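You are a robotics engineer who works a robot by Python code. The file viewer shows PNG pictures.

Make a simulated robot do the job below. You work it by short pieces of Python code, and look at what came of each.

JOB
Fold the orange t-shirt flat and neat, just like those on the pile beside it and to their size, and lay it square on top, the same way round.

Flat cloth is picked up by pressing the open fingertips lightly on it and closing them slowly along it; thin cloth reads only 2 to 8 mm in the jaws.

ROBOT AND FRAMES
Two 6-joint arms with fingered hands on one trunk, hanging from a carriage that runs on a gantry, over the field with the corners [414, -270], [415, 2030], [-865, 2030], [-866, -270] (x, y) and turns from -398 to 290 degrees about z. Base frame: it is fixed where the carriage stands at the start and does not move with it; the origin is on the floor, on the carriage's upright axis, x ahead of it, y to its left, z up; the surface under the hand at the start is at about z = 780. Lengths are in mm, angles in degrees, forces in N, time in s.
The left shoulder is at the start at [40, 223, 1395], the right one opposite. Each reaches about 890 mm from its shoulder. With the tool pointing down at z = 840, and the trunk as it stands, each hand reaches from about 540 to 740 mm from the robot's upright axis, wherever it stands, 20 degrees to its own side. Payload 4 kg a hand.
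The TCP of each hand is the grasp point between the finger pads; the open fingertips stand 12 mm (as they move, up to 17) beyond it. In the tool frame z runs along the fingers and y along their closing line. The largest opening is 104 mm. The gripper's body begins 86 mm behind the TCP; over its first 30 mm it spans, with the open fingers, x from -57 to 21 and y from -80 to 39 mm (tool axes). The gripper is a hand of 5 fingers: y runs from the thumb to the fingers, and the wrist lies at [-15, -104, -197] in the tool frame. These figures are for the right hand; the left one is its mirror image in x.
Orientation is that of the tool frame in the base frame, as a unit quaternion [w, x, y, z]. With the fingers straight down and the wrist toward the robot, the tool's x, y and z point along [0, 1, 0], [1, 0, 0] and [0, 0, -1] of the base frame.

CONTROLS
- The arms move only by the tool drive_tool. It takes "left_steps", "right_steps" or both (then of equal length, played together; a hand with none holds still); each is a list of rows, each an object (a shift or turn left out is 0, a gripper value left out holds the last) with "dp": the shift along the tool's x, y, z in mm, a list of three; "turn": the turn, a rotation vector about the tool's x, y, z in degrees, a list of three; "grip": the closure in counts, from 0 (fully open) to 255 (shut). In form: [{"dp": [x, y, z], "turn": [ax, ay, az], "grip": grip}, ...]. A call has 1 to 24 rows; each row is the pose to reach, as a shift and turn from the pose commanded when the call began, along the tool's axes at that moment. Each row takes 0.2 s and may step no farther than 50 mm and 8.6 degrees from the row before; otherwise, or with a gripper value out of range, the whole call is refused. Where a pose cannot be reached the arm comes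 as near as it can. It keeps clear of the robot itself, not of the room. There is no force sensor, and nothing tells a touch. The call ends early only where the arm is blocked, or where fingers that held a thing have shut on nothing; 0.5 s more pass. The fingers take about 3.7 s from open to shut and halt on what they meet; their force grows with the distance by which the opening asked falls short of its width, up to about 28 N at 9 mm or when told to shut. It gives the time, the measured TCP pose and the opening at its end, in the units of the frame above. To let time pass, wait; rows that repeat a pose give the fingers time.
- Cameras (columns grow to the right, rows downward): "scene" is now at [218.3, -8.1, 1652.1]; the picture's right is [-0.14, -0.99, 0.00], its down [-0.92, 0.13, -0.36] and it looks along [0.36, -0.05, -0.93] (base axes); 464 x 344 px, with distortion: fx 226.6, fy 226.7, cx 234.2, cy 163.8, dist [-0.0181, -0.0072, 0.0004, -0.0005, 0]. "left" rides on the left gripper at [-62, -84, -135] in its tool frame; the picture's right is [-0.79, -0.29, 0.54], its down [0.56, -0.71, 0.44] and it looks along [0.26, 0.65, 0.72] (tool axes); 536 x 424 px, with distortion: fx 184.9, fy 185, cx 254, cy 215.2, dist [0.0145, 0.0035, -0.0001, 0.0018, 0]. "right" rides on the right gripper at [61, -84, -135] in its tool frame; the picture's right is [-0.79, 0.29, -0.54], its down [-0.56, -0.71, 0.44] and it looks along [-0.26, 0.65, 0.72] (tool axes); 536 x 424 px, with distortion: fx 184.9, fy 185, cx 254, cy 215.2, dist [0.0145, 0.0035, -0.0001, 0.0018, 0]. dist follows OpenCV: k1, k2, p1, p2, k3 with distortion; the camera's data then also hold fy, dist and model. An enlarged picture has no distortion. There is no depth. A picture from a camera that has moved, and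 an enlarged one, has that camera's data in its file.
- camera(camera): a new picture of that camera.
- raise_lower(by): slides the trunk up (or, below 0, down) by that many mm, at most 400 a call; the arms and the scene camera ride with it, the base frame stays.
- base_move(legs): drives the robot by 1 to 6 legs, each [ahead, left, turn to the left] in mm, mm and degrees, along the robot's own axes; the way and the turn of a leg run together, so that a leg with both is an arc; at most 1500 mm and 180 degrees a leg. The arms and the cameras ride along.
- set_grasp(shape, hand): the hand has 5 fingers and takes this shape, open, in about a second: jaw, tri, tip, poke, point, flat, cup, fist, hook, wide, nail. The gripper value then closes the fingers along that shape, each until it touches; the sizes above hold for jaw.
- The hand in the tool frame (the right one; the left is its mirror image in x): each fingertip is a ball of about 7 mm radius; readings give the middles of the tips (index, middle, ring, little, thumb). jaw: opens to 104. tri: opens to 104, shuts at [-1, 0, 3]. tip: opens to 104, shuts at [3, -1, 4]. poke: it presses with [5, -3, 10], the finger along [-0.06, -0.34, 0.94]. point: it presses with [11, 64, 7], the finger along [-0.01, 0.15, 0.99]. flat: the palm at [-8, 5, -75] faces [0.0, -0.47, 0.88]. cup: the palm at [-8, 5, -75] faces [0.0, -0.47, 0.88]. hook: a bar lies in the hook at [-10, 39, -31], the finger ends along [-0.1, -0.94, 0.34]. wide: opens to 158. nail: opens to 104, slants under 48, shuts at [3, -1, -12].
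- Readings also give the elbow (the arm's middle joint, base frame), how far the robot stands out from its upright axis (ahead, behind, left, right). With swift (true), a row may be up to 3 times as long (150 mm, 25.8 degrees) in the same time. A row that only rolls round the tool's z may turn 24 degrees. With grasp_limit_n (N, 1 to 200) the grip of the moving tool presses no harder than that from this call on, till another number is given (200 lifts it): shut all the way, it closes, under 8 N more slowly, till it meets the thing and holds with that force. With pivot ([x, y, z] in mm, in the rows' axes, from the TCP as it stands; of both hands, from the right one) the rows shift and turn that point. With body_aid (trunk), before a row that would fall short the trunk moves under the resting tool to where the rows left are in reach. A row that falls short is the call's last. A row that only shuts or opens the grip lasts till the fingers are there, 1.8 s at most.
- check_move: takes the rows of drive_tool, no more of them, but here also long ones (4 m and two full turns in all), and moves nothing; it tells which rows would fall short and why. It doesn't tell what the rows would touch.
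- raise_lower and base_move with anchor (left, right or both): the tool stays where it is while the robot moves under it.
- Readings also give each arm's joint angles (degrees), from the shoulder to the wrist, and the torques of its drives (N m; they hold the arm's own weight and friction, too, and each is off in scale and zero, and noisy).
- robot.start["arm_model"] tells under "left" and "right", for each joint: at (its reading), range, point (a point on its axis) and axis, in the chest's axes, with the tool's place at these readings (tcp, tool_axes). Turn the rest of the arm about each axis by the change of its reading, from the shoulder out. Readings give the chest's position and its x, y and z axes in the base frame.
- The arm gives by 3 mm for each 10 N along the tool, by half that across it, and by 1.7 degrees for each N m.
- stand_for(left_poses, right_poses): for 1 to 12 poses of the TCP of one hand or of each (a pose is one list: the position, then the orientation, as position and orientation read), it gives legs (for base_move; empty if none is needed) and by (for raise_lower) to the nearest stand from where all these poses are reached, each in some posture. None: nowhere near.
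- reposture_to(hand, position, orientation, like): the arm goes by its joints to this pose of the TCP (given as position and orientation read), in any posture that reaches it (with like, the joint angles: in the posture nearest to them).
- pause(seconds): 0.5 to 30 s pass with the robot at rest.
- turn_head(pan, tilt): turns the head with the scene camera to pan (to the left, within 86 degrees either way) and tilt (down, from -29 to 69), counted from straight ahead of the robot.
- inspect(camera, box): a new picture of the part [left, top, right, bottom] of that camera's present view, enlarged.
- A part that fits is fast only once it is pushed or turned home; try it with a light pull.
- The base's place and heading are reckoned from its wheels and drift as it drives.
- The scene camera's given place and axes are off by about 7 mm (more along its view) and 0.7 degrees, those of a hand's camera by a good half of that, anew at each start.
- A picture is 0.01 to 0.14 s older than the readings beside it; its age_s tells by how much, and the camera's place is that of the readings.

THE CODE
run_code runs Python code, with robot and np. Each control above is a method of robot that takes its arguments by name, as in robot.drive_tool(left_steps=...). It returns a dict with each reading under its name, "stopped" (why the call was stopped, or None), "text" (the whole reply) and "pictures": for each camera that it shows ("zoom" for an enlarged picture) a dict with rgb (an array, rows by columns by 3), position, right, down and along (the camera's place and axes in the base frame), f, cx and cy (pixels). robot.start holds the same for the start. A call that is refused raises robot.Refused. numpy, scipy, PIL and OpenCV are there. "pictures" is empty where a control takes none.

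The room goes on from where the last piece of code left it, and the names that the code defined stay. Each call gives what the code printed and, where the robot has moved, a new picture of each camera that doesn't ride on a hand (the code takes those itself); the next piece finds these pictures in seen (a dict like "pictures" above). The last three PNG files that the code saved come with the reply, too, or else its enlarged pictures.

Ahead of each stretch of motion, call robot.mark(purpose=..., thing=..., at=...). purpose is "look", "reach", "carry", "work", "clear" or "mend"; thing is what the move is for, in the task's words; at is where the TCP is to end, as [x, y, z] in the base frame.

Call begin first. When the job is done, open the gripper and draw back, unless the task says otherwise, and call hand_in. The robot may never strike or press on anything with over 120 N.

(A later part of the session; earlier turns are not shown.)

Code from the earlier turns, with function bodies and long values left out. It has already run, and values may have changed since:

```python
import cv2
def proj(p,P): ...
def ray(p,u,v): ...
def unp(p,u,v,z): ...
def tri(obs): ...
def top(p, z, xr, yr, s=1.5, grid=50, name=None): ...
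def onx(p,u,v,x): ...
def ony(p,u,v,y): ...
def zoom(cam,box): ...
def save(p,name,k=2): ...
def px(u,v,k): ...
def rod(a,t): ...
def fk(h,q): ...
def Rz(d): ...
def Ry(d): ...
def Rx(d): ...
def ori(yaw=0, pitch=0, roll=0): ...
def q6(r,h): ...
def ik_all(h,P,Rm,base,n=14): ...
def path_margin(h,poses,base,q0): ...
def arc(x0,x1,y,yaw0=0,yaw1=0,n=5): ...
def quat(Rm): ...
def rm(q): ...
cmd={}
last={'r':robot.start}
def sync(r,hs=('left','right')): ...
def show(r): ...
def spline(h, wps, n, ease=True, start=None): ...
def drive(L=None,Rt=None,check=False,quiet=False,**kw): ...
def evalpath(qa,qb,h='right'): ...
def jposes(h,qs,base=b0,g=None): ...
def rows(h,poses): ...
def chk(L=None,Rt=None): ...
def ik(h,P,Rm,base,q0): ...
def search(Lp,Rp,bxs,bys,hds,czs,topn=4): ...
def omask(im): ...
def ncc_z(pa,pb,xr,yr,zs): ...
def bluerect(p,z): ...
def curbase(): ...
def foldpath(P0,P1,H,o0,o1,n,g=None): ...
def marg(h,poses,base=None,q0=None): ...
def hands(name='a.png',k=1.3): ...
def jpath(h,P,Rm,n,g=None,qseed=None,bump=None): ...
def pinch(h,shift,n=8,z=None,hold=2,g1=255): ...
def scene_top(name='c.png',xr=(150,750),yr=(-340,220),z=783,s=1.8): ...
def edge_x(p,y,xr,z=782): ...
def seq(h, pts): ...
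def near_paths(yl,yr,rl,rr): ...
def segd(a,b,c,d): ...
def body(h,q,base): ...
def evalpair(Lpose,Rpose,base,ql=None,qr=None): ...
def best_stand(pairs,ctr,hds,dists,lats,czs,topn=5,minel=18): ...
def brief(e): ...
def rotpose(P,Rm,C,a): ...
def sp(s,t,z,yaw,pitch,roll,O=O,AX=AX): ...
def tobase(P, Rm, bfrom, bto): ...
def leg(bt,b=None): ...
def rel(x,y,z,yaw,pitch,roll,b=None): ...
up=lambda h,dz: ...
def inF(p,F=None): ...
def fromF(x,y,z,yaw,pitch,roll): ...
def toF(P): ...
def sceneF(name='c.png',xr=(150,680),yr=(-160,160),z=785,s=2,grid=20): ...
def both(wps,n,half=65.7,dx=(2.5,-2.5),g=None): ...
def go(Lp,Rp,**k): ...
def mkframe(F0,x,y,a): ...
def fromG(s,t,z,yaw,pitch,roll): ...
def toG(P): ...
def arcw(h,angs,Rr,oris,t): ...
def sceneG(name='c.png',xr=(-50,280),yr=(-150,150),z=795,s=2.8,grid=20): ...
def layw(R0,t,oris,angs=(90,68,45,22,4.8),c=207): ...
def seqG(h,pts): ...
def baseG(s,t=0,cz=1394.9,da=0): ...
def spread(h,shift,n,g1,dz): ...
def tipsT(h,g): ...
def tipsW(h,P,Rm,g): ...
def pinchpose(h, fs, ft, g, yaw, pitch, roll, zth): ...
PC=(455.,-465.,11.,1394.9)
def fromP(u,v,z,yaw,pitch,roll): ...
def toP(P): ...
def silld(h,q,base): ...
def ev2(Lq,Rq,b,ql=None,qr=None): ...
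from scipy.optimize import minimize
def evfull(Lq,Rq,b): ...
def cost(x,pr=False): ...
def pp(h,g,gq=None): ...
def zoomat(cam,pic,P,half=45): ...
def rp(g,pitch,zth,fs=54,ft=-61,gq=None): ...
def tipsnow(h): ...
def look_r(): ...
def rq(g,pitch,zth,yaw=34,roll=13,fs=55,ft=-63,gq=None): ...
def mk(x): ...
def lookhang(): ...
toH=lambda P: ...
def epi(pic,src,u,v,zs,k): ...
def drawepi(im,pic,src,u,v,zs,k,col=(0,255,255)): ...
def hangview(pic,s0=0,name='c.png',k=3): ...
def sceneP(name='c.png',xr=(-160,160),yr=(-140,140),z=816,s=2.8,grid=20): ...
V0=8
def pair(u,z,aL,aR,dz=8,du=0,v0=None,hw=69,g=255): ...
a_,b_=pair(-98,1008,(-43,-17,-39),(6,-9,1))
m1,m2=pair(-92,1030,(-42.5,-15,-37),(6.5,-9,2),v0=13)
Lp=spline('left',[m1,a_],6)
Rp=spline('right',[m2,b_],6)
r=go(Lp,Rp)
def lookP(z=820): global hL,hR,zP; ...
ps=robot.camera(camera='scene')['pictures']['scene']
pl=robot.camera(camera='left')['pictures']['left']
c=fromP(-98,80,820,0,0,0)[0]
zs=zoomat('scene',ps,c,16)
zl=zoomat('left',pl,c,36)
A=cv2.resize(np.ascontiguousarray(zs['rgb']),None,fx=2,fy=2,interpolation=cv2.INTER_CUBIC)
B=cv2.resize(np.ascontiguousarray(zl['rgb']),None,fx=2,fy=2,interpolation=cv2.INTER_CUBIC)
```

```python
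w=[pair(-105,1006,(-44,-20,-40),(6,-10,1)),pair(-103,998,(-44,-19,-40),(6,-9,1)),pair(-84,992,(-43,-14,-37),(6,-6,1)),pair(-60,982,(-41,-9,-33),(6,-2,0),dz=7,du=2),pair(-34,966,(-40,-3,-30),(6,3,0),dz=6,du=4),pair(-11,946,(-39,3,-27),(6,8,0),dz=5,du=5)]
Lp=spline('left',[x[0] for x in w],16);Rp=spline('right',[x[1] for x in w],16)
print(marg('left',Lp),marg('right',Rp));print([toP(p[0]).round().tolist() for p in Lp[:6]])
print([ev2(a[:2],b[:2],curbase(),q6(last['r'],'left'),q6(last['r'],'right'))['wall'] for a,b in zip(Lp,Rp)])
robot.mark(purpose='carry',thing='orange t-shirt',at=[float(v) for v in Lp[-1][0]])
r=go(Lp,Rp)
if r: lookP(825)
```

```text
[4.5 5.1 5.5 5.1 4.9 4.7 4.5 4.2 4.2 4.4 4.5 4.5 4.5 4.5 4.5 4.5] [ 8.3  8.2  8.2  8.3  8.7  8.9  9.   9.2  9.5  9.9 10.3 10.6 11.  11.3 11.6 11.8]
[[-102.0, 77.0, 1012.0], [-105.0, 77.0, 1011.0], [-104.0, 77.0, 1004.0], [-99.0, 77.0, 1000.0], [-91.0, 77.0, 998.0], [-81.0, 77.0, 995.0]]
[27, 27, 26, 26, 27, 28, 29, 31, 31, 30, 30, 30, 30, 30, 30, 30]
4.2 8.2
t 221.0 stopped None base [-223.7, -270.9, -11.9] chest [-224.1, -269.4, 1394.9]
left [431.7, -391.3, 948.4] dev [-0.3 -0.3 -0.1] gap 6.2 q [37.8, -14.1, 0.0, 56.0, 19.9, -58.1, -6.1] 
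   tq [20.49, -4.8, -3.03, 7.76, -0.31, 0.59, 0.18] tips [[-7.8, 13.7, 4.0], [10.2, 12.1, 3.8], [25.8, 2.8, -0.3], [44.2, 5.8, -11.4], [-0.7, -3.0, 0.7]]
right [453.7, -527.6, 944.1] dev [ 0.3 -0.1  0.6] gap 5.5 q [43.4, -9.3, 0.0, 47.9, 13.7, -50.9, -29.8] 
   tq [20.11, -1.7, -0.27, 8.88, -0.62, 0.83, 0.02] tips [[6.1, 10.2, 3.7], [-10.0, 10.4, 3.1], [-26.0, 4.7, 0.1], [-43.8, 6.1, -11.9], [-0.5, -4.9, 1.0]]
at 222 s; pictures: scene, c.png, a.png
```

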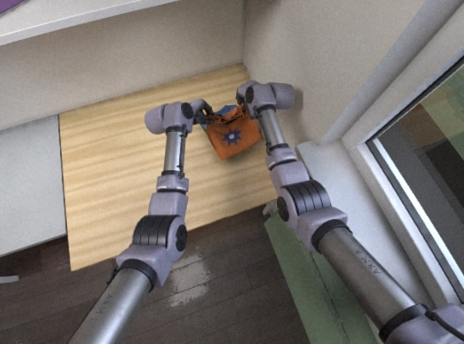

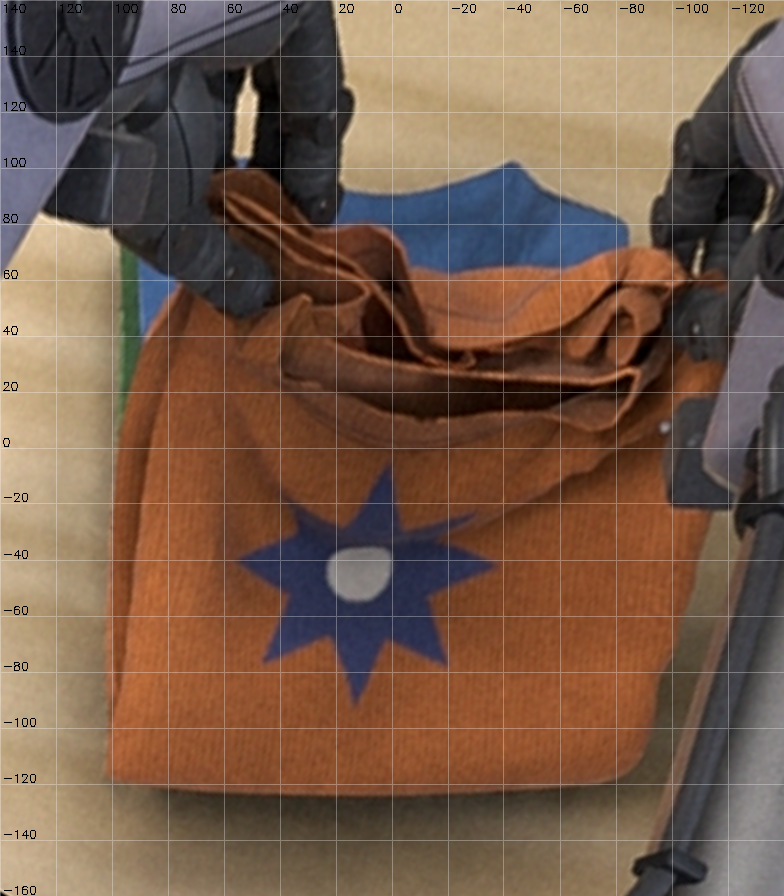

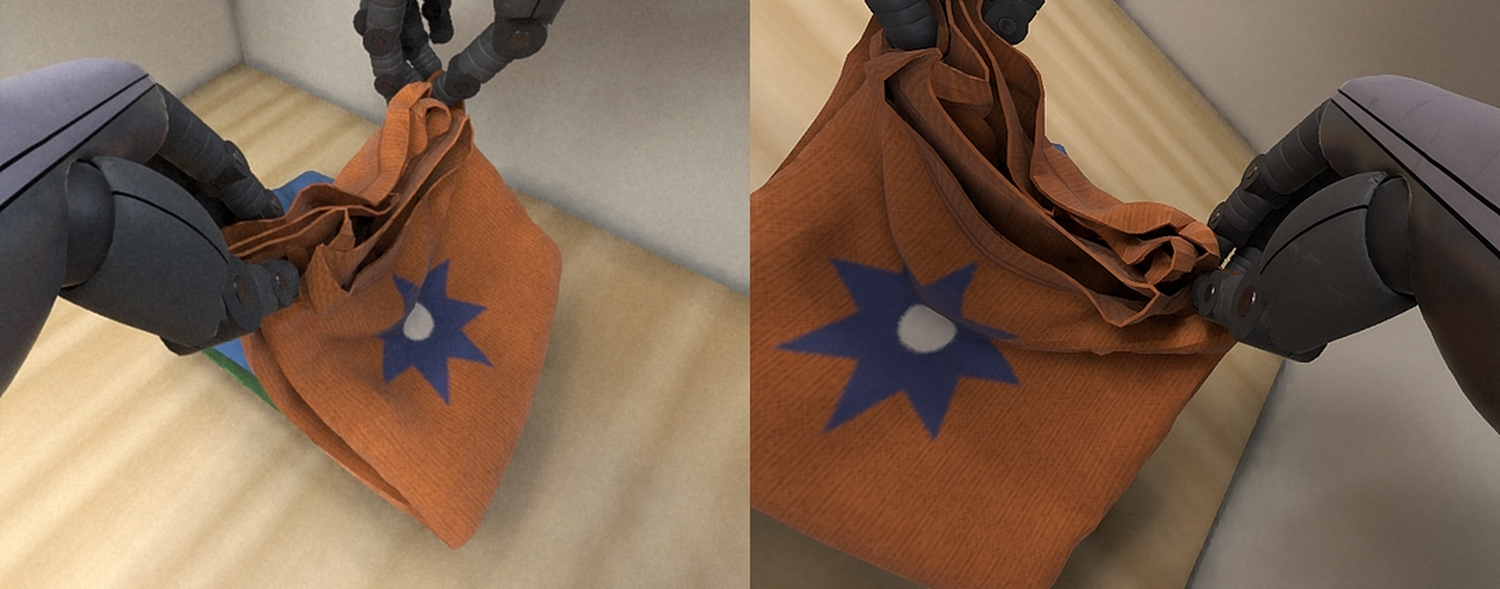

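```python
def multi(z,xr=(-150,-10),yr=(-120,130),s=3.2,name='b.png',cams=('scene','left','right')):
    ims=[];ps={}
    for cam in cams:
        p=inF(robot.camera(camera=cam)['pictures'][cam],PC)
        uv,d=proj(p,[[x,y,z] for x in xr for y in yr]);W,Hh=p['rgb'].shape[1],p['rgb'].shape[0]
        lo=np.clip(uv.min(0),0,[W-20,Hh-20]);hi=np.clip(uv.max(0),20,[W,Hh])
        zz=inF(zoom(cam,[int(lo[0]),int(lo[1]),int(hi[0]),int(hi[1])]),PC);ps[cam]=zz
        ims.append(top(zz,z,xr,yr,s,grid=20))
    save(np.vstack(ims) if (xr[1]-xr[0])<200 else np.hstack(ims),name,1);print({c:ps[c]['position'].round() for c in ps});return ps
M=multi(825)
```

```text
{'scene': array([-431.,  229., 1653.]), 'left': array([ -76.,  137., 1092.]), 'right': array([-121.,  -10., 1067.])}
at 222 s; pictures: b.png
```

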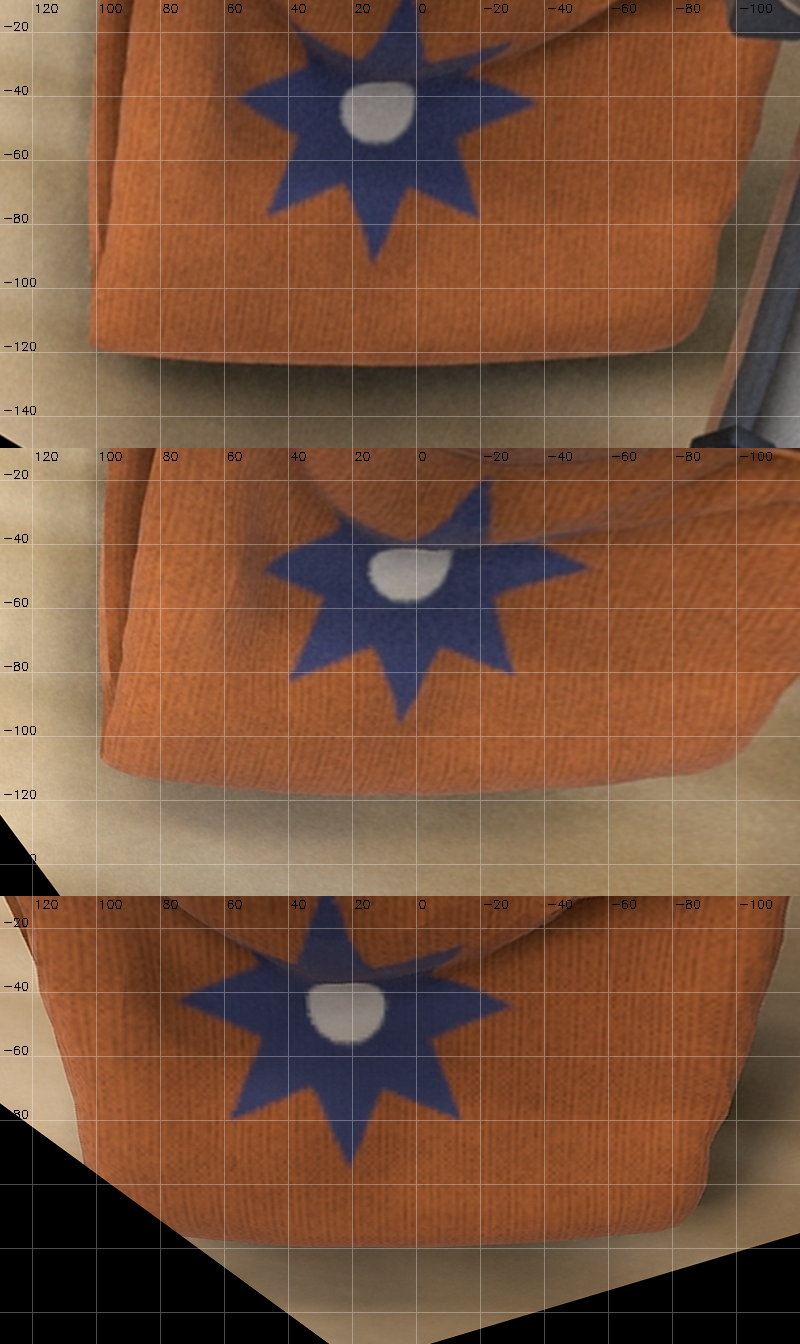

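```python
b=curbase()
for dx,cz in((0,1170),(0,1130),(45,1230),(70,1250),(70,1200)):
    bb=(b[0]+dx,b[1],b[2],cz);e=evfull(cmd['left'],cmd['right'],bb);print(dx,cz,{k:np.round(v,1 if np.ndim(v)==0 else 0).tolist() for k,v in e.items()})
    for (u,zz_,a) in((50,905,(-37,6,-24,6,10,0)),(82,836,(-35,8,-20,6,14,0)),(122,838,(-33,15,-19,6,22,0))):
        Lq,Rq=pair(u,zz_,a[:3],a[3:],dz=0,du=4,v0=4)
        e=evfull(Lq[:2],Rq[:2],bb);print('   ',u,{k:np.round(v,1 if np.ndim(v)==0 else 0).tolist() for k,v in e.items()})
```

```text
0 1170 {'el': 0.0, 'er': 0.0, 'ml': 4.9, 'mr': 11.6, 'gap': 82.2, 'wall': 29.9, 'sill': 56.4, 'ql': [47.0, -18.0, 80.0, 13.0, -89.0, 7.0], 'qr': [52.0, -11.0, 73.0, 9.0, -83.0, -20.0]}
    50 {'el': 0.0, 'er': 0.0, 'ml': 8.6, 'mr': 12.0, 'gap': 83.1, 'wall': 35.9, 'sill': 50.7, 'ql': [51.0, -14.0, 64.0, 13.0, -73.0, 4.0], 'qr': [60.0, -11.0, 48.0, 11.0, -65.0, -22.0]}
    82 {'el': 0.0, 'er': 5.9, 'ml': 9.8, 'mr': 11.0, 'gap': 84.4, 'wall': 38.3, 'sill': 62.0, 'ql': [53.0, -13.0, 48.0, 12.0, -57.0, 1.0], 'qr': [71.0, -10.0, 13.0, 21.0, -37.0, -32.0]}
    122 {'el': 0.0, 'er': 29.5, 'ml': 11.1, 'mr': 0.0, 'gap': 99.5, 'wall': 39.4, 'sill': 64.3, 'ql': [56.0, -12.0, 39.0, 11.0, -44.0, 1.0], 'qr': [76.0, -10.0, 2.0, 30.0, -24.0, -39.0]}
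0 1130 {'el': 0.0, 'er': 0.0, 'ml': 4.8, 'mr': 11.5, 'gap': 82.2, 'wall': 29.9, 'sill': 53.8, 'ql': [51.0, -18.0, 81.0, 13.0, -93.0, 10.0], 'qr': [56.0, -12.0, 73.0, 9.0, -87.0, -19.0]}
    50 {'el': 0.0, 'er': 0.0, 'ml': 8.3, 'mr': 11.9, 'gap': 83.1, 'wall': 35.9, 'sill': 49.6, 'ql': [54.0, -15.0, 66.0, 13.0, -78.0, 6.0], 'qr': [63.0, -11.0, 50.0, 11.0, -69.0, -21.0]}
    82 {'el': 0.0, 'er': 0.0, 'ml': 9.4, 'mr': 12.5, 'gap': 83.3, 'wall': 38.5, 'sill': 44.5, 'ql': [54.0, -14.0, 53.0, 10.0, -63.0, 3.0], 'qr': [67.0, -10.0, 28.0, 16.0, -48.0, -27.0]}
    122 {'el': 0.0, 'er': 18.0, 'ml': 10.6, 'mr': 0.0, 'gap': 94.0, 'wall': 39.4, 'sill': 59.5, 'ql': [56.0, -12.0, 46.0, 9.0, -50.0, 4.0], 'qr': [79.0, -10.0, 2.0, 30.0, -27.0, -38.0]}
45 1230 {'el': 0.0, 'er': 0.0, 'ml': -4.1, 'mr': 7.8, 'gap': 82.2, 'wall': 29.9, 'sill': 66.4, 'ql': [36.0, -22.0, 88.0, 9.0, -87.0, 3.0], 'qr': [40.0, -12.0, 84.0, 8.0, -83.0, -23.0]}
    50 {'el': 0.0, 'er': 0.0, 'ml': 2.3, 'mr': 11.4, 'gap': 83.1, 'wall': 35.9, 'sill': 60.3, 'ql': [40.0, -17.0, 73.0, 11.0, -72.0, 2.0], 'qr': [47.0, -11.0, 63.0, 10.0, -67.0, -24.0]}
    82 {'el': 0.0, 'er': 0.0, 'ml': 4.8, 'mr': 12.8, 'gap': 83.3, 'wall': 38.5, 'sill': 53.6, 'ql': [41.0, -15.0, 58.0, 9.0, -56.0, -0.0], 'qr': [50.0, -10.0, 43.0, 16.0, -47.0, -30.0]}
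    122 {'el': 0.0, 'er': 1.8, 'ml': 7.4, 'mr': 10.2, 'gap': 86.4, 'wall': 40.1, 'sill': 68.2, 'ql': [44.0, -14.0, 51.0, 9.0, -44.0, 0.0], 'qr': [65.0, -9.0, 12.0, 37.0, -26.0, -48.0]}
70 1250 {'el': 12.0, 'er': 0.0, 'ml': -7.7, 'mr': 5.3, 'gap': 91.8, 'wall': 29.9, 'sill': 71.4, 'ql': [30.0, -23.0, 93.0, 7.0, -87.0, 1.0], 'qr': [35.0, -12.0, 90.0, 8.0, -84.0, -24.0]}
    50 {'el': 0.0, 'er': 0.0, 'ml': -1.8, 'mr': 8.6, 'gap': 83.1, 'wall': 35.9, 'sill': 65.7, 'ql': [34.0, -19.0, 78.0, 9.0, -72.0, 1.0], 'qr': [41.0, -11.0, 70.0, 10.0, -68.0, -25.0]}
    82 {'el': 0.0, 'er': 0.0, 'ml': 1.0, 'mr': 10.9, 'gap': 83.3, 'wall': 38.5, 'sill': 57.3, 'ql': [35.0, -17.0, 64.0, 8.0, -56.0, -1.0], 'qr': [44.0, -10.0, 52.0, 16.0, -49.0, -30.0]}
    122 {'el': 0.0, 'er': 0.0, 'ml': 3.6, 'mr': 13.5, 'gap': 85.9, 'wall': 39.8, 'sill': 54.8, 'ql': [38.0, -15.0, 57.0, 7.0, -44.0, -0.0], 'qr': [50.0, -10.0, 38.0, 26.0, -36.0, -39.0]}
70 1200 {'el': 23.7, 'er': 0.0, 'ml': -5.8, 'mr': 6.8, 'gap': 101.3, 'wall': 29.9, 'sill': 67.3, 'ql': [35.0, -23.0, 96.0, 6.0, -93.0, 4.0], 'qr': [39.0, -12.0, 92.0, 8.0, -90.0, -22.0]}
    50 {'el': 0.0, 'er': 0.0, 'ml': -1.5, 'mr': 9.3, 'gap': 83.1, 'wall': 35.9, 'sill': 63.7, 'ql': [37.0, -20.0, 83.0, 7.0, -79.0, 3.0], 'qr': [44.0, -12.0, 74.0, 9.0, -75.0, -23.0]}
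    82 {'el': 0.0, 'er': 0.0, 'ml': 0.4, 'mr': 10.3, 'gap': 83.3, 'wall': 38.5, 'sill': 59.4, 'ql': [37.0, -18.0, 70.0, 6.0, -64.0, 1.0], 'qr': [44.0, -11.0, 60.0, 13.0, -57.0, -27.0]}
    122 {'el': 0.0, 'er': 0.0, 'ml': 2.8, 'mr': 12.6, 'gap': 85.9, 'wall': 39.8, 'sill': 53.8, 'ql': [38.0, -16.0, 65.0, 5.0, -52.0, 2.0], 'qr': [48.0, -10.0, 50.0, 20.0, -44.0, -32.0]}
at 222 s; pictures: none, as the robot has not moved
```

```python
robot.mark(purpose='carry',thing='orange t-shirt',at=[float(v) for v in cmd['left'][0]])
keep={h:cmd[h] for h in cmd}
r=robot.raise_lower(by=-255,anchor='both');sync(r);show(r);print({h:(cmd[h][0]-keep[h][0]).round(1) for h in cmd})
if not r['stopped']:
    a_,b_=pair(17,944,(-38,4,-26),(6,9,0),dz=3,du=3,v0=5)
    Lp=spline('left',[a_],6);Rp=spline('right',[b_],6)
    robot.mark(purpose='carry',thing='orange t-shirt',at=[float(v) for v in a_[0]])
    r=go(Lp,Rp)
    if r: M=multi(825)
```

```text
t 226.2 stopped None base [-223.7, -270.9, -11.9] chest [-224.0, -269.5, 1140.8]
left [431.7, -391.4, 949.6] dev [0. 0. 0.] gap 6.2 q [50.2, -18.2, 0.0, 80.5, 13.1, -91.8, 9.1] 
   tq [21.43, -4.68, -3.07, 6.32, -0.23, 0.8, 0.14] tips [[-7.8, 13.7, 4.0], [10.2, 12.1, 3.8], [25.8, 2.8, -0.3], [44.2, 5.8, -11.4], [-0.7, -3.0, 0.7]]
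right [453.2, -527.4, 944.4] dev [0. 0. 0.] gap 5.5 q [54.9, -11.6, 0.0, 73.2, 8.5, -86.4, -19.2] 
   tq [20.86, -1.63, -0.33, 7.28, -0.45, 1.0, -0.03] tips [[6.1, 10.2, 3.7], [-10.0, 10.4, 3.1], [-26.0, 4.7, 0.1], [-43.8, 6.1, -11.9], [-0.5, -4.9, 1.0]]
{'left': array([-0.3, -0.4,  1.1]), 'right': array([-0.2,  0.1,  0.9])}
5.0 11.4
t 228.0 stopped None base [-223.7, -270.9, -11.9] chest [-224.0, -269.4, 1140.8]
left [459.4, -388.4, 944.7] dev [ 0.4  0.4 -0.8] gap 6.2 q [53.0, -16.3, 0.0, 74.0, 13.7, -86.8, 8.4] 
   tq [22.86, -4.45, -2.84, 6.86, -0.36, 0.77, 0.19] tips [[-7.8, 13.7, 4.0], [10.2, 12.1, 3.8], [25.8, 2.8, -0.3], [44.2, 5.8, -11.4], [-0.7, -3.0, 0.7]]
right [482.6, -525.3, 942.2] dev [ 0.2 -0.4 -0.3] gap 5.5 q [58.9, -11.2, 0.0, 63.8, 9.8, -79.9, -19.3] 
   tq [21.82, -1.83, -0.24, 8.24, -0.58, 0.97, 0.01] tips [[6.1, 10.2, 3.7], [-10.0, 10.4, 3.1], [-26.0, 4.7, 0.1], [-43.8, 6.1, -11.9], [-0.5, -4.9, 1.0]]
{'scene': array([-431.,  229., 1398.]), 'left': array([ -53.,  133., 1087.]), 'right': array([ -94.,  -14., 1063.])}
at 229 s; pictures: scene, b.png
```

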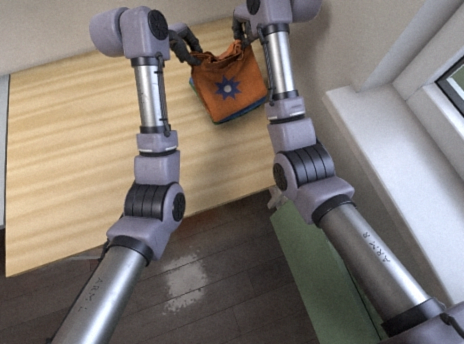

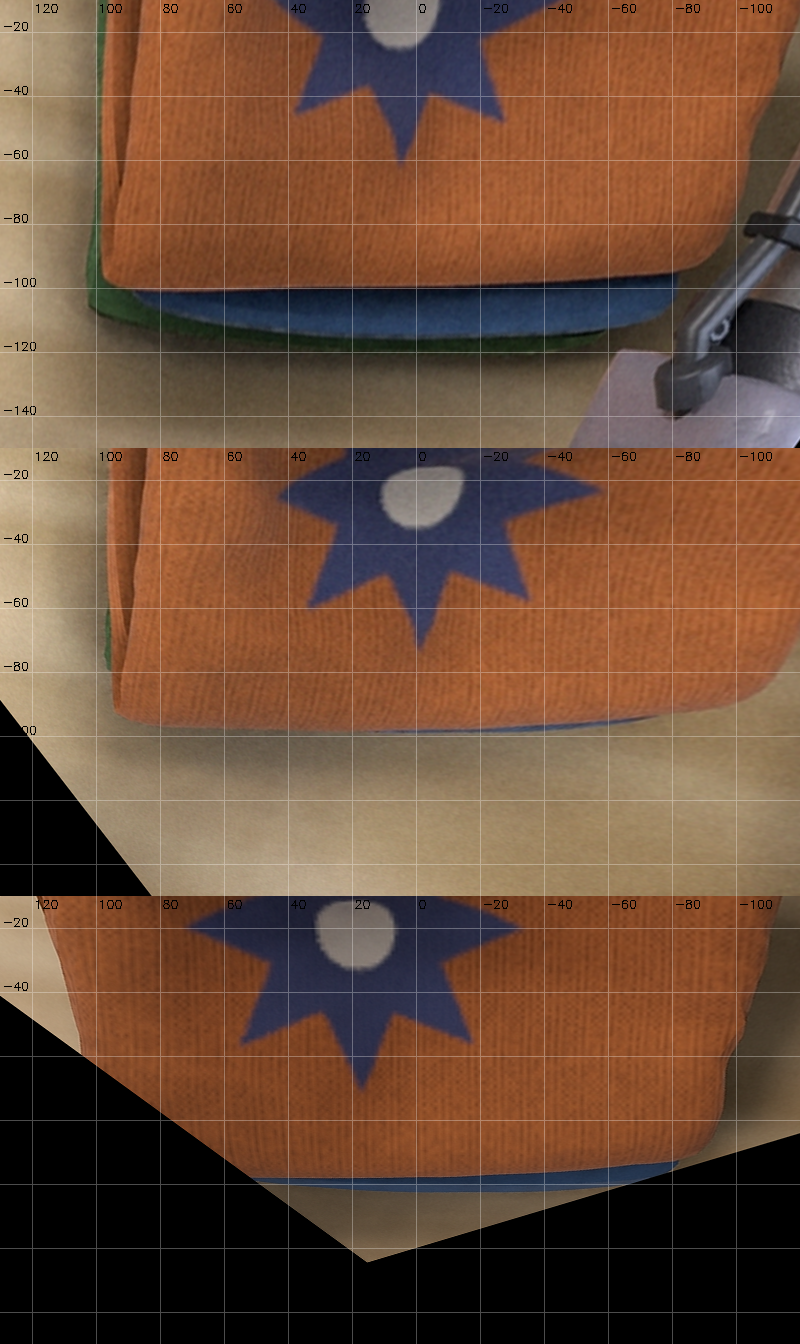

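```python
w=[pair(26,929,(-38,5,-25),(6,9,0),dz=2,du=3,v0=4.5),pair(53,895,(-36,7,-23),(6,11,0),dz=1,du=3,v0=4),pair(71,862,(-35,8,-20),(6,13,0),dz=0,du=3,v0=3)]
Lp=spline('left',[x[0] for x in w],12);Rp=spline('right',[x[1] for x in w],12)
robot.mark(purpose='carry',thing='orange t-shirt',at=[float(v) for v in Lp[-1][0]])
r=go(Lp,Rp)
if r:
    M=multi(830,xr=(-130,130),yr=(-120,130),s=2.4)
    hL=zoom('left',[170,130,430,390]);hR=zoom('right',[80,130,340,390]);save(np.hstack([hL['rgb'],hR['rgb']]),'a.png',1.4)
```

```text
6.6 11.7
t 231.8 stopped None base [-223.7, -270.9, -11.9] chest [-224.1, -269.4, 1140.8]
left [513.0, -380.5, 861.7] dev [ 0.6 -0.  -0.3] gap 6.2 q [52.4, -14.7, 0.0, 58.2, 9.0, -66.3, 3.8] 
   tq [23.07, -4.42, -3.33, 7.83, -0.63, 0.69, 0.21] tips [[-7.8, 13.7, 4.0], [10.4, 12.4, 5.2], [25.8, 2.8, -0.3], [44.2, 5.8, -11.4], [-0.7, -3.0, 0.7]]
right [536.2, -516.4, 861.5] dev [ 0.4  0.1 -0.5] gap 5.5 q [63.3, -10.6, 0.0, 38.2, 14.2, -54.9, -24.7] 
   tq [23.24, -1.76, -0.14, 9.09, -0.63, 0.86, 0.02] tips [[6.1, 10.2, 3.7], [-10.0, 10.4, 3.1], [-26.0, 4.7, 0.1], [-43.8, 6.1, -11.9], [-0.5, -4.9, 1.0]]
{'scene': array([-431.,  229., 1398.]), 'left': array([-19., 118., 996.]), 'right': array([-49., -17., 974.])}
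at 232 s; pictures: scene, b.png, a.png
```

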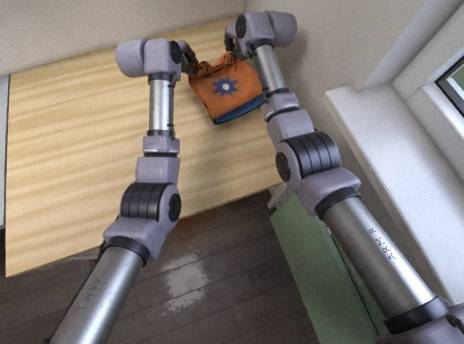

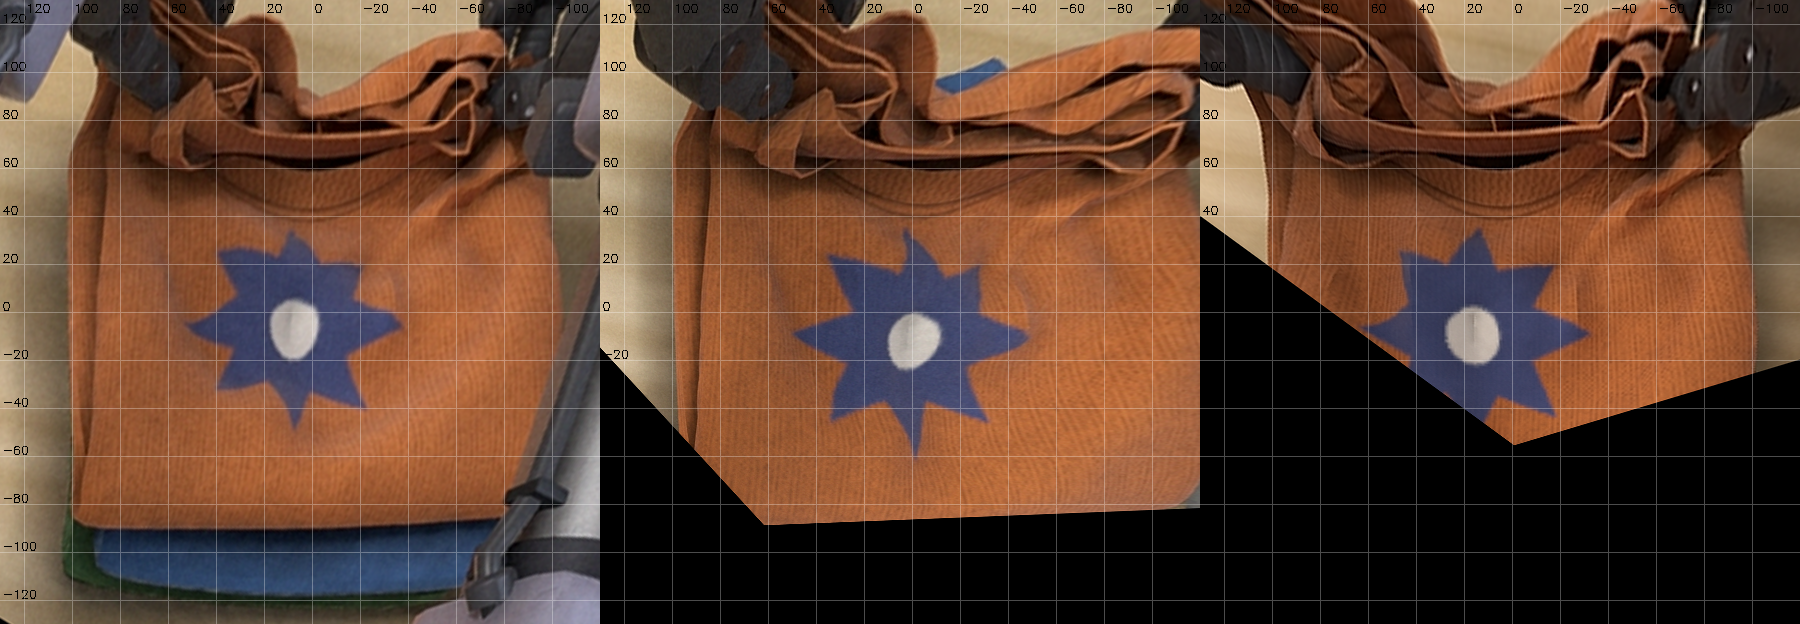

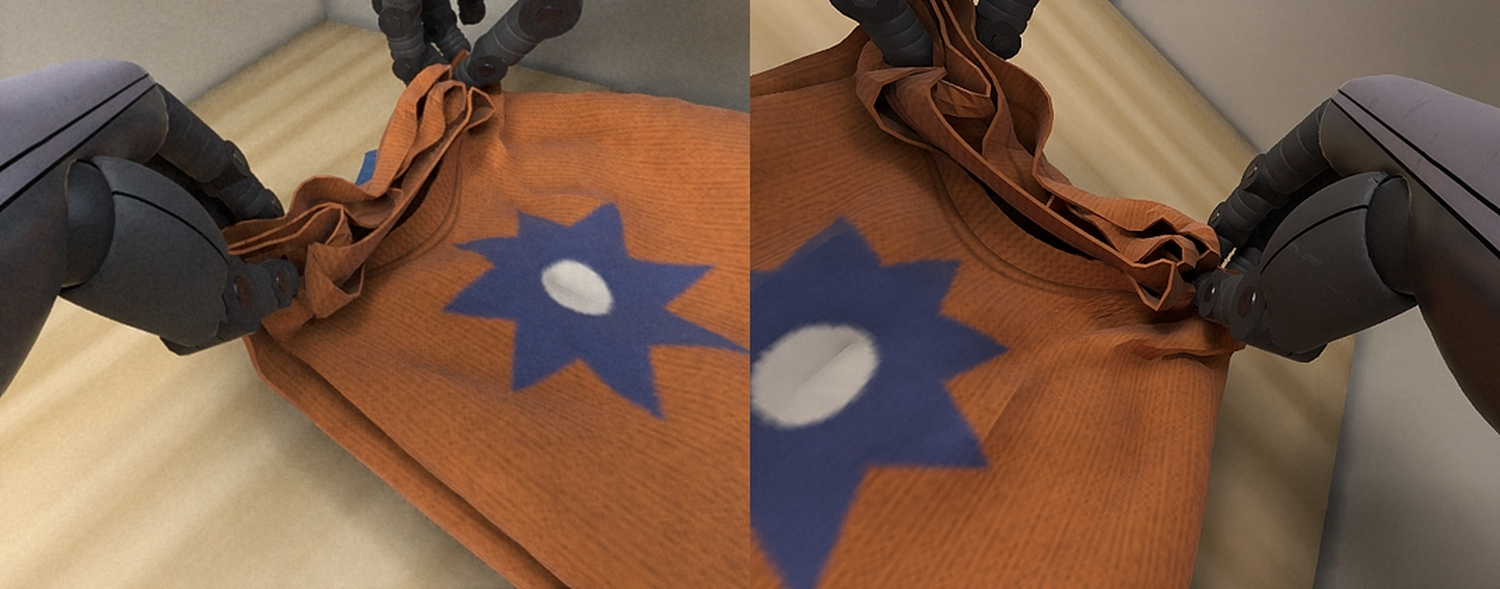

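```python
b=curbase()
def best_or(u,z,dz=8,v0=5):
    def f(a):
        Lq,Rq=pair(u,z,a[:3],a[3:],dz=dz,v0=v0);e=evfull(Lq[:2],Rq[:2],b);h_=lambda v:max(0,v)**2
        return (e['el']**2+e['er']**2)*3+20*h_(3-e['ml'])+20*h_(2.5-e['mr'])+h_(45-e['gap'])+2*h_(26-e['wall'])+h_(35-e['sill'])+0.02*np.sum((a-[-36,-5,-25,8,-3,2])**2)
    res=minimize(f,[-43,-12,-36,6,-6,1],method='Nelder-Mead',options=dict(maxfev=350,xatol=.3,fatol=.05,initial_simplex=np.array([-43,-12,-36,6,-6,1])+np.vstack([np.zeros(6),5*np.eye(6)])))
    a=res.x;Lq,Rq=pair(u,z,a[:3],a[3:],dz=dz,v0=v0);e=evfull(Lq[:2],Rq[:2],b)
    print(u,z,a.round(),{k:np.round(v,1 if np.ndim(v)==0 else 0).tolist() for k,v in e.items()});return a
for u,z_ in((-100,1010),(-92,1008),(-70,990),(-40,965)): best_or(u,z_)
```

```text
-100 1010 [-45.  -6. -38.   5.  -6.  -3.] {'el': 0.0, 'er': 0.0, 'ml': 3.0, 'mr': 2.6, 'gap': 76.5, 'wall': 36.7, 'sill': 60.6, 'ql': [52.0, -20.0, 91.0, 27.0, -112.0, 20.0], 'qr': [59.0, -13.0, 84.0, 0.0, -112.0, -19.0]}
-92 1008 [-42.  -8. -37.   6.  -5.  -0.] {'el': 0.0, 'er': 0.0, 'ml': 3.0, 'mr': 3.4, 'gap': 77.3, 'wall': 26.0, 'sill': 52.4, 'ql': [54.0, -20.0, 88.0, 25.0, -112.0, 20.0], 'qr': [59.0, -11.0, 82.0, 5.0, -112.0, -18.0]}
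-70 990 [-41.  -9. -32.   7.  -3.  -0.] {'el': 0.0, 'er': 0.0, 'ml': 3.0, 'mr': 9.2, 'gap': 77.2, 'wall': 26.0, 'sill': 51.6, 'ql': [55.0, -20.0, 83.0, 20.0, -109.0, 16.0], 'qr': [59.0, -11.0, 78.0, 6.0, -106.0, -19.0]}
-40 965 [-38.  -6. -27.   8.  -3.   1.] {'el': 0.0, 'er': 0.0, 'ml': 3.0, 'mr': 12.2, 'gap': 78.5, 'wall': 26.0, 'sill': 48.5, 'ql': [54.0, -20.0, 79.0, 13.0, -102.0, 12.0], 'qr': [61.0, -11.0, 68.0, 8.0, -98.0, -19.0]}
at 232 s; pictures: none, as the robot has not moved
```

```python
w=[pair(44,897,(-36,6,-23),(6,10,0),dz=1,du=3,v0=3.5),pair(8,932,(-38,2,-25),(6,5,0),dz=4,du=2,v0=4),pair(-34,970,(-39,-5,-28),(7,-2,1),dz=6,du=1,v0=4.5),pair(-72,998,(-42,-8,-34),(6,-4,0),dz=8,v0=5),pair(-97,1010,(-45,-6,-38),(5,-6,-2),dz=8,v0=5)]
Lp=spline('left',[x[0] for x in w],14);Rp=spline('right',[x[1] for x in w],14)
robot.mark(purpose='mend',thing='orange t-shirt',at=[float(v) for v in Lp[-1][0]])
r=go(Lp,Rp)
if r: M=multi(822,xr=(-150,-30))
```

```text
3.3 2.5
t 235.8 stopped None base [-223.7, -270.9, -11.9] chest [-224.0, -269.4, 1140.8]
left [345.8, -410.7, 1012.9] dev [ 0.1  0.2 -1.1] gap 6.2 q [52.4, -19.8, 0.0, 90.2, 27.3, -111.6, 19.3] 
   tq [21.38, -4.24, -3.12, 5.4, 0.18, 0.67, 0.21] tips [[-7.8, 13.7, 4.0], [10.1, 12.4, 3.6], [25.8, 2.8, -0.3], [44.2, 5.8, -11.4], [-0.7, -3.0, 0.7]]
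right [371.7, -546.5, 1004.6] dev [-0.3 -0.2 -1.4] gap 1.1 q [59.2, -12.3, 0.0, 82.8, 2.2, -112.5, -18.3] 
   tq [21.21, -0.74, -0.29, 5.95, -0.41, 0.68, 0.04] tips [[6.0, 10.1, 5.1], [-9.8, 8.5, 4.1], [-26.3, 3.0, 0.1], [-43.9, 4.3, -11.7], [0.1, -5.5, 2.1]]
{'scene': array([-431.,  229., 1398.]), 'left': array([-117.,  151., 1163.]), 'right': array([-172.,   -5., 1146.])}
at 237 s; pictures: scene, b.png
```

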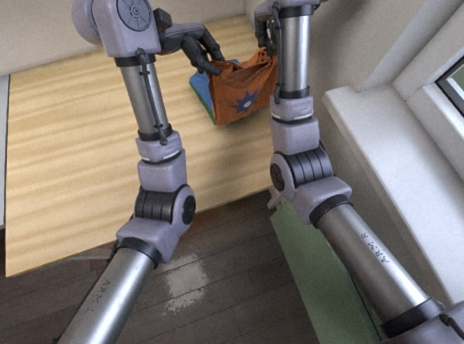

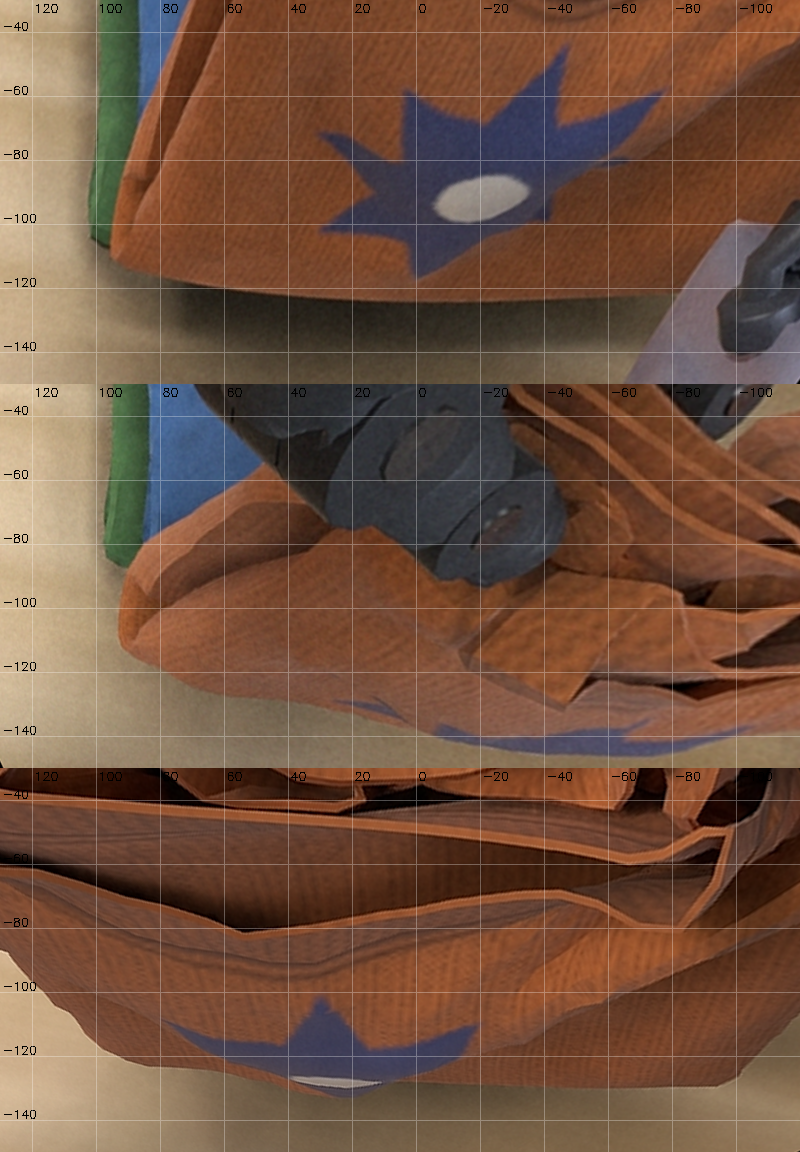

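```python
H=lookhang()
pl=robot.camera(camera='left')['pictures']['left'];pr=robot.camera(camera='right')['pictures']['right']
a=zoomat('left',pl,cmd['right'][0]-[0,0,15],45);b_=zoomat('right',pr,cmd['right'][0],45);save(np.hstack([a['rgb'],b_['rgb']]),'b.png',1.6)
```

```text
at 237 s; pictures: a.png, c.png, b.png
```

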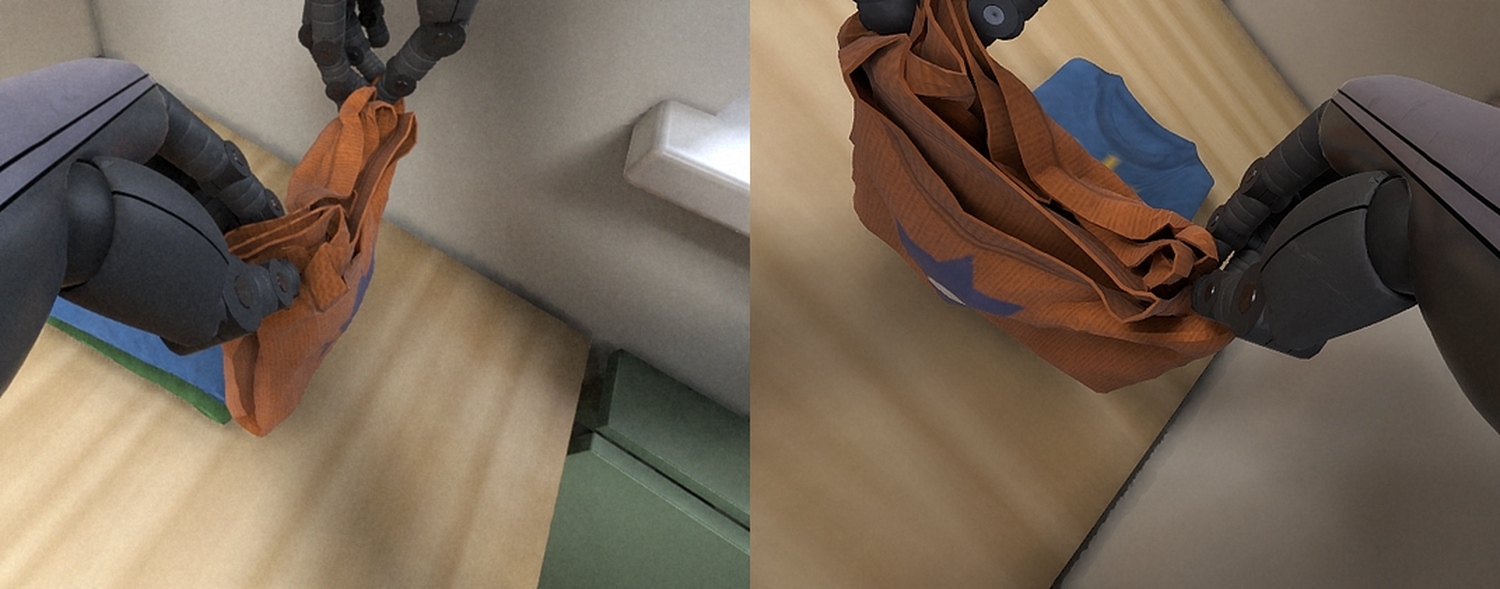

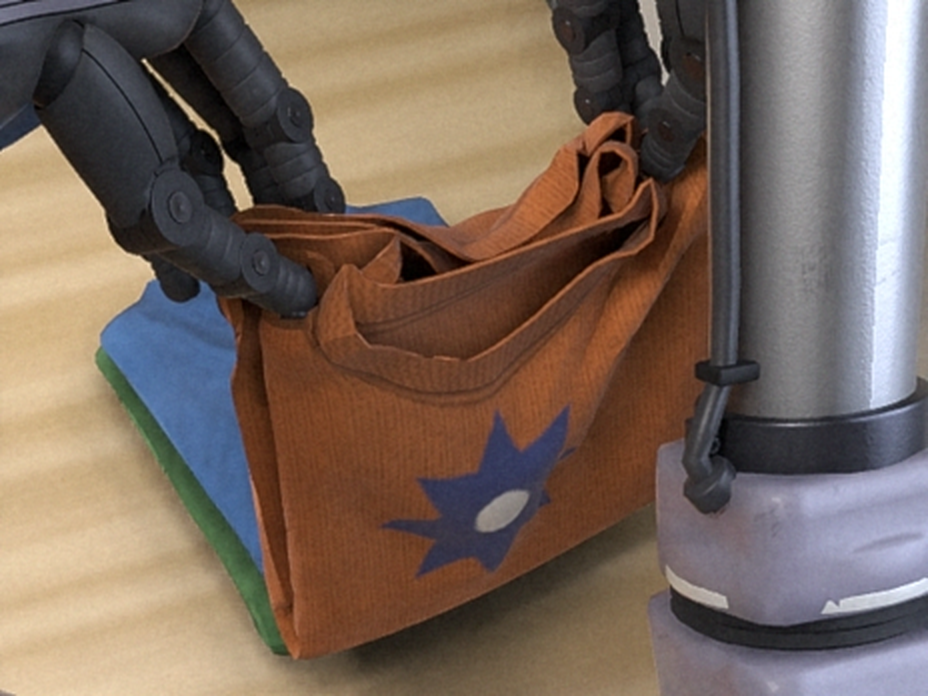

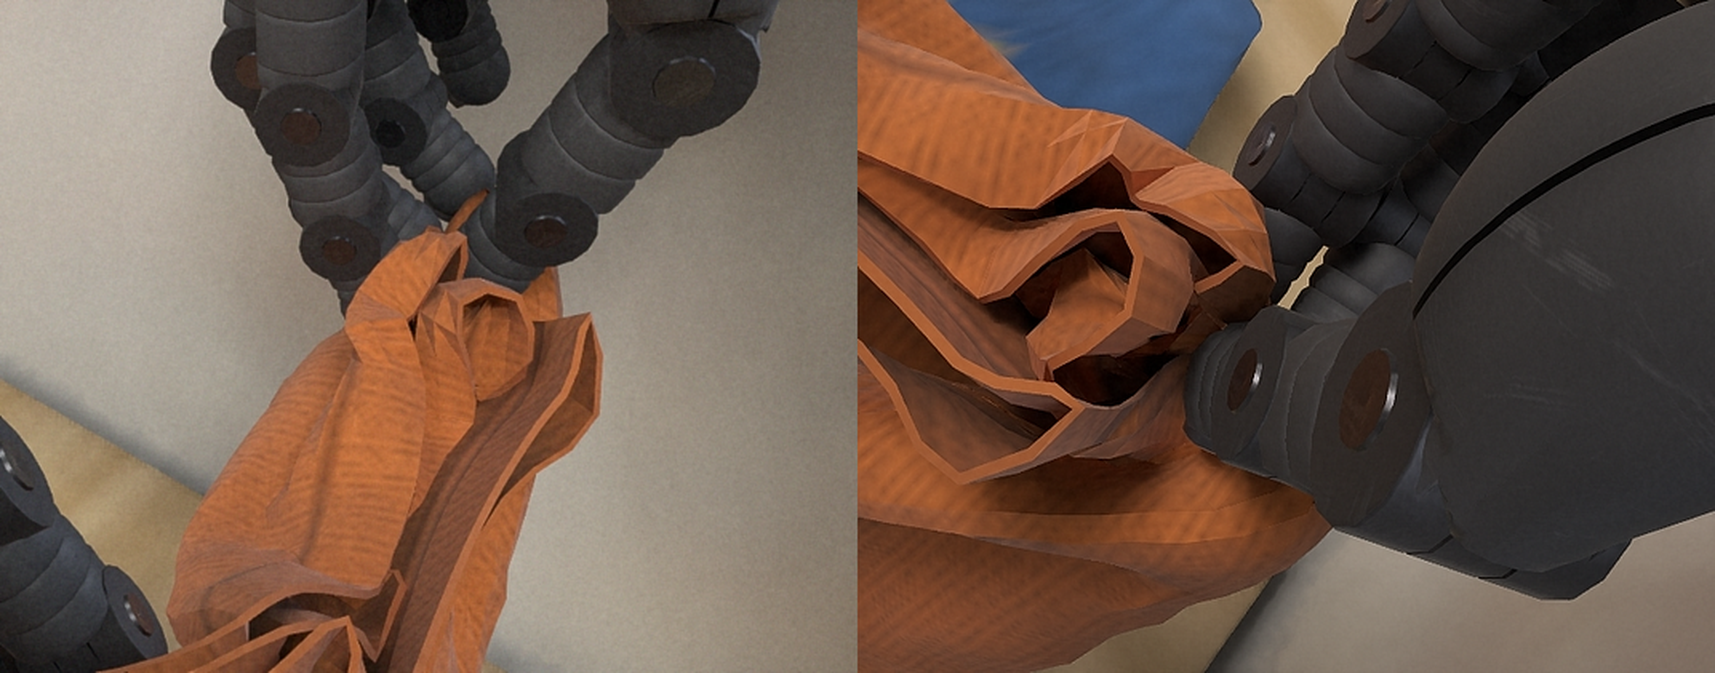

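```python
w=[pair(-90,1003,(-44,-7,-37),(5.5,-5,-1),dz=7,v0=5),pair(-70,993,(-42,-8,-33),(6,-3,0),dz=6,du=1,v0=5),pair(-36,970,(-39,-5,-28),(6.5,0,0),dz=4,du=2,v0=4.5),pair(2,941,(-38,2,-25),(6,6,0),dz=2,du=2,v0=4)]
Lp=spline('left',[x[0] for x in w],13);Rp=spline('right',[x[1] for x in w],13)
robot.mark(purpose='carry',thing='orange t-shirt',at=[float(v) for v in Lp[-1][0]])
r=go(Lp,Rp)
if r:
    M=multi(825,xr=(-140,-20))
    hL=zoom('left',[170,130,430,390]);hR=zoom('right',[80,130,340,390]);save(np.hstack([hL['rgb'],hR['rgb']]),'a.png',1.4)
```

```text
3.4 3.2
t 239.8 stopped None base [-223.7, -270.9, -11.9] chest [-224.0, -269.4, 1140.8]
left [444.4, -392.9, 940.7] dev [ 0.4 -0.1 -1.3] gap 6.2 q [51.7, -18.1, 0.0, 76.0, 11.3, -89.3, 8.1] 
   tq [22.16, -5.0, -3.1, 6.83, -0.34, 0.65, 0.16] tips [[-7.8, 13.7, 4.0], [10.1, 12.4, 3.6], [25.8, 2.8, -0.3], [44.2, 5.8, -11.4], [-0.7, -3.0, 0.7]]
right [468.8, -528.6, 939.2] dev [ 0.4  0.  -0.8] gap 1.1 q [58.3, -11.2, 0.0, 65.6, 8.9, -83.8, -19.1] 
   tq [22.73, -1.81, -0.37, 7.68, -0.46, 0.96, -0.02] tips [[6.3, 9.5, 5.4], [-9.8, 8.5, 4.1], [-26.5, 2.1, -0.2], [-43.9, 4.3, -11.7], [0.3, -5.4, 1.5]]
{'scene': array([-431.,  229., 1398.]), 'left': array([ -67.,  128., 1086.]), 'right': array([-102.,  -15., 1065.])}
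at 240 s; pictures: scene, b.png, a.png
```

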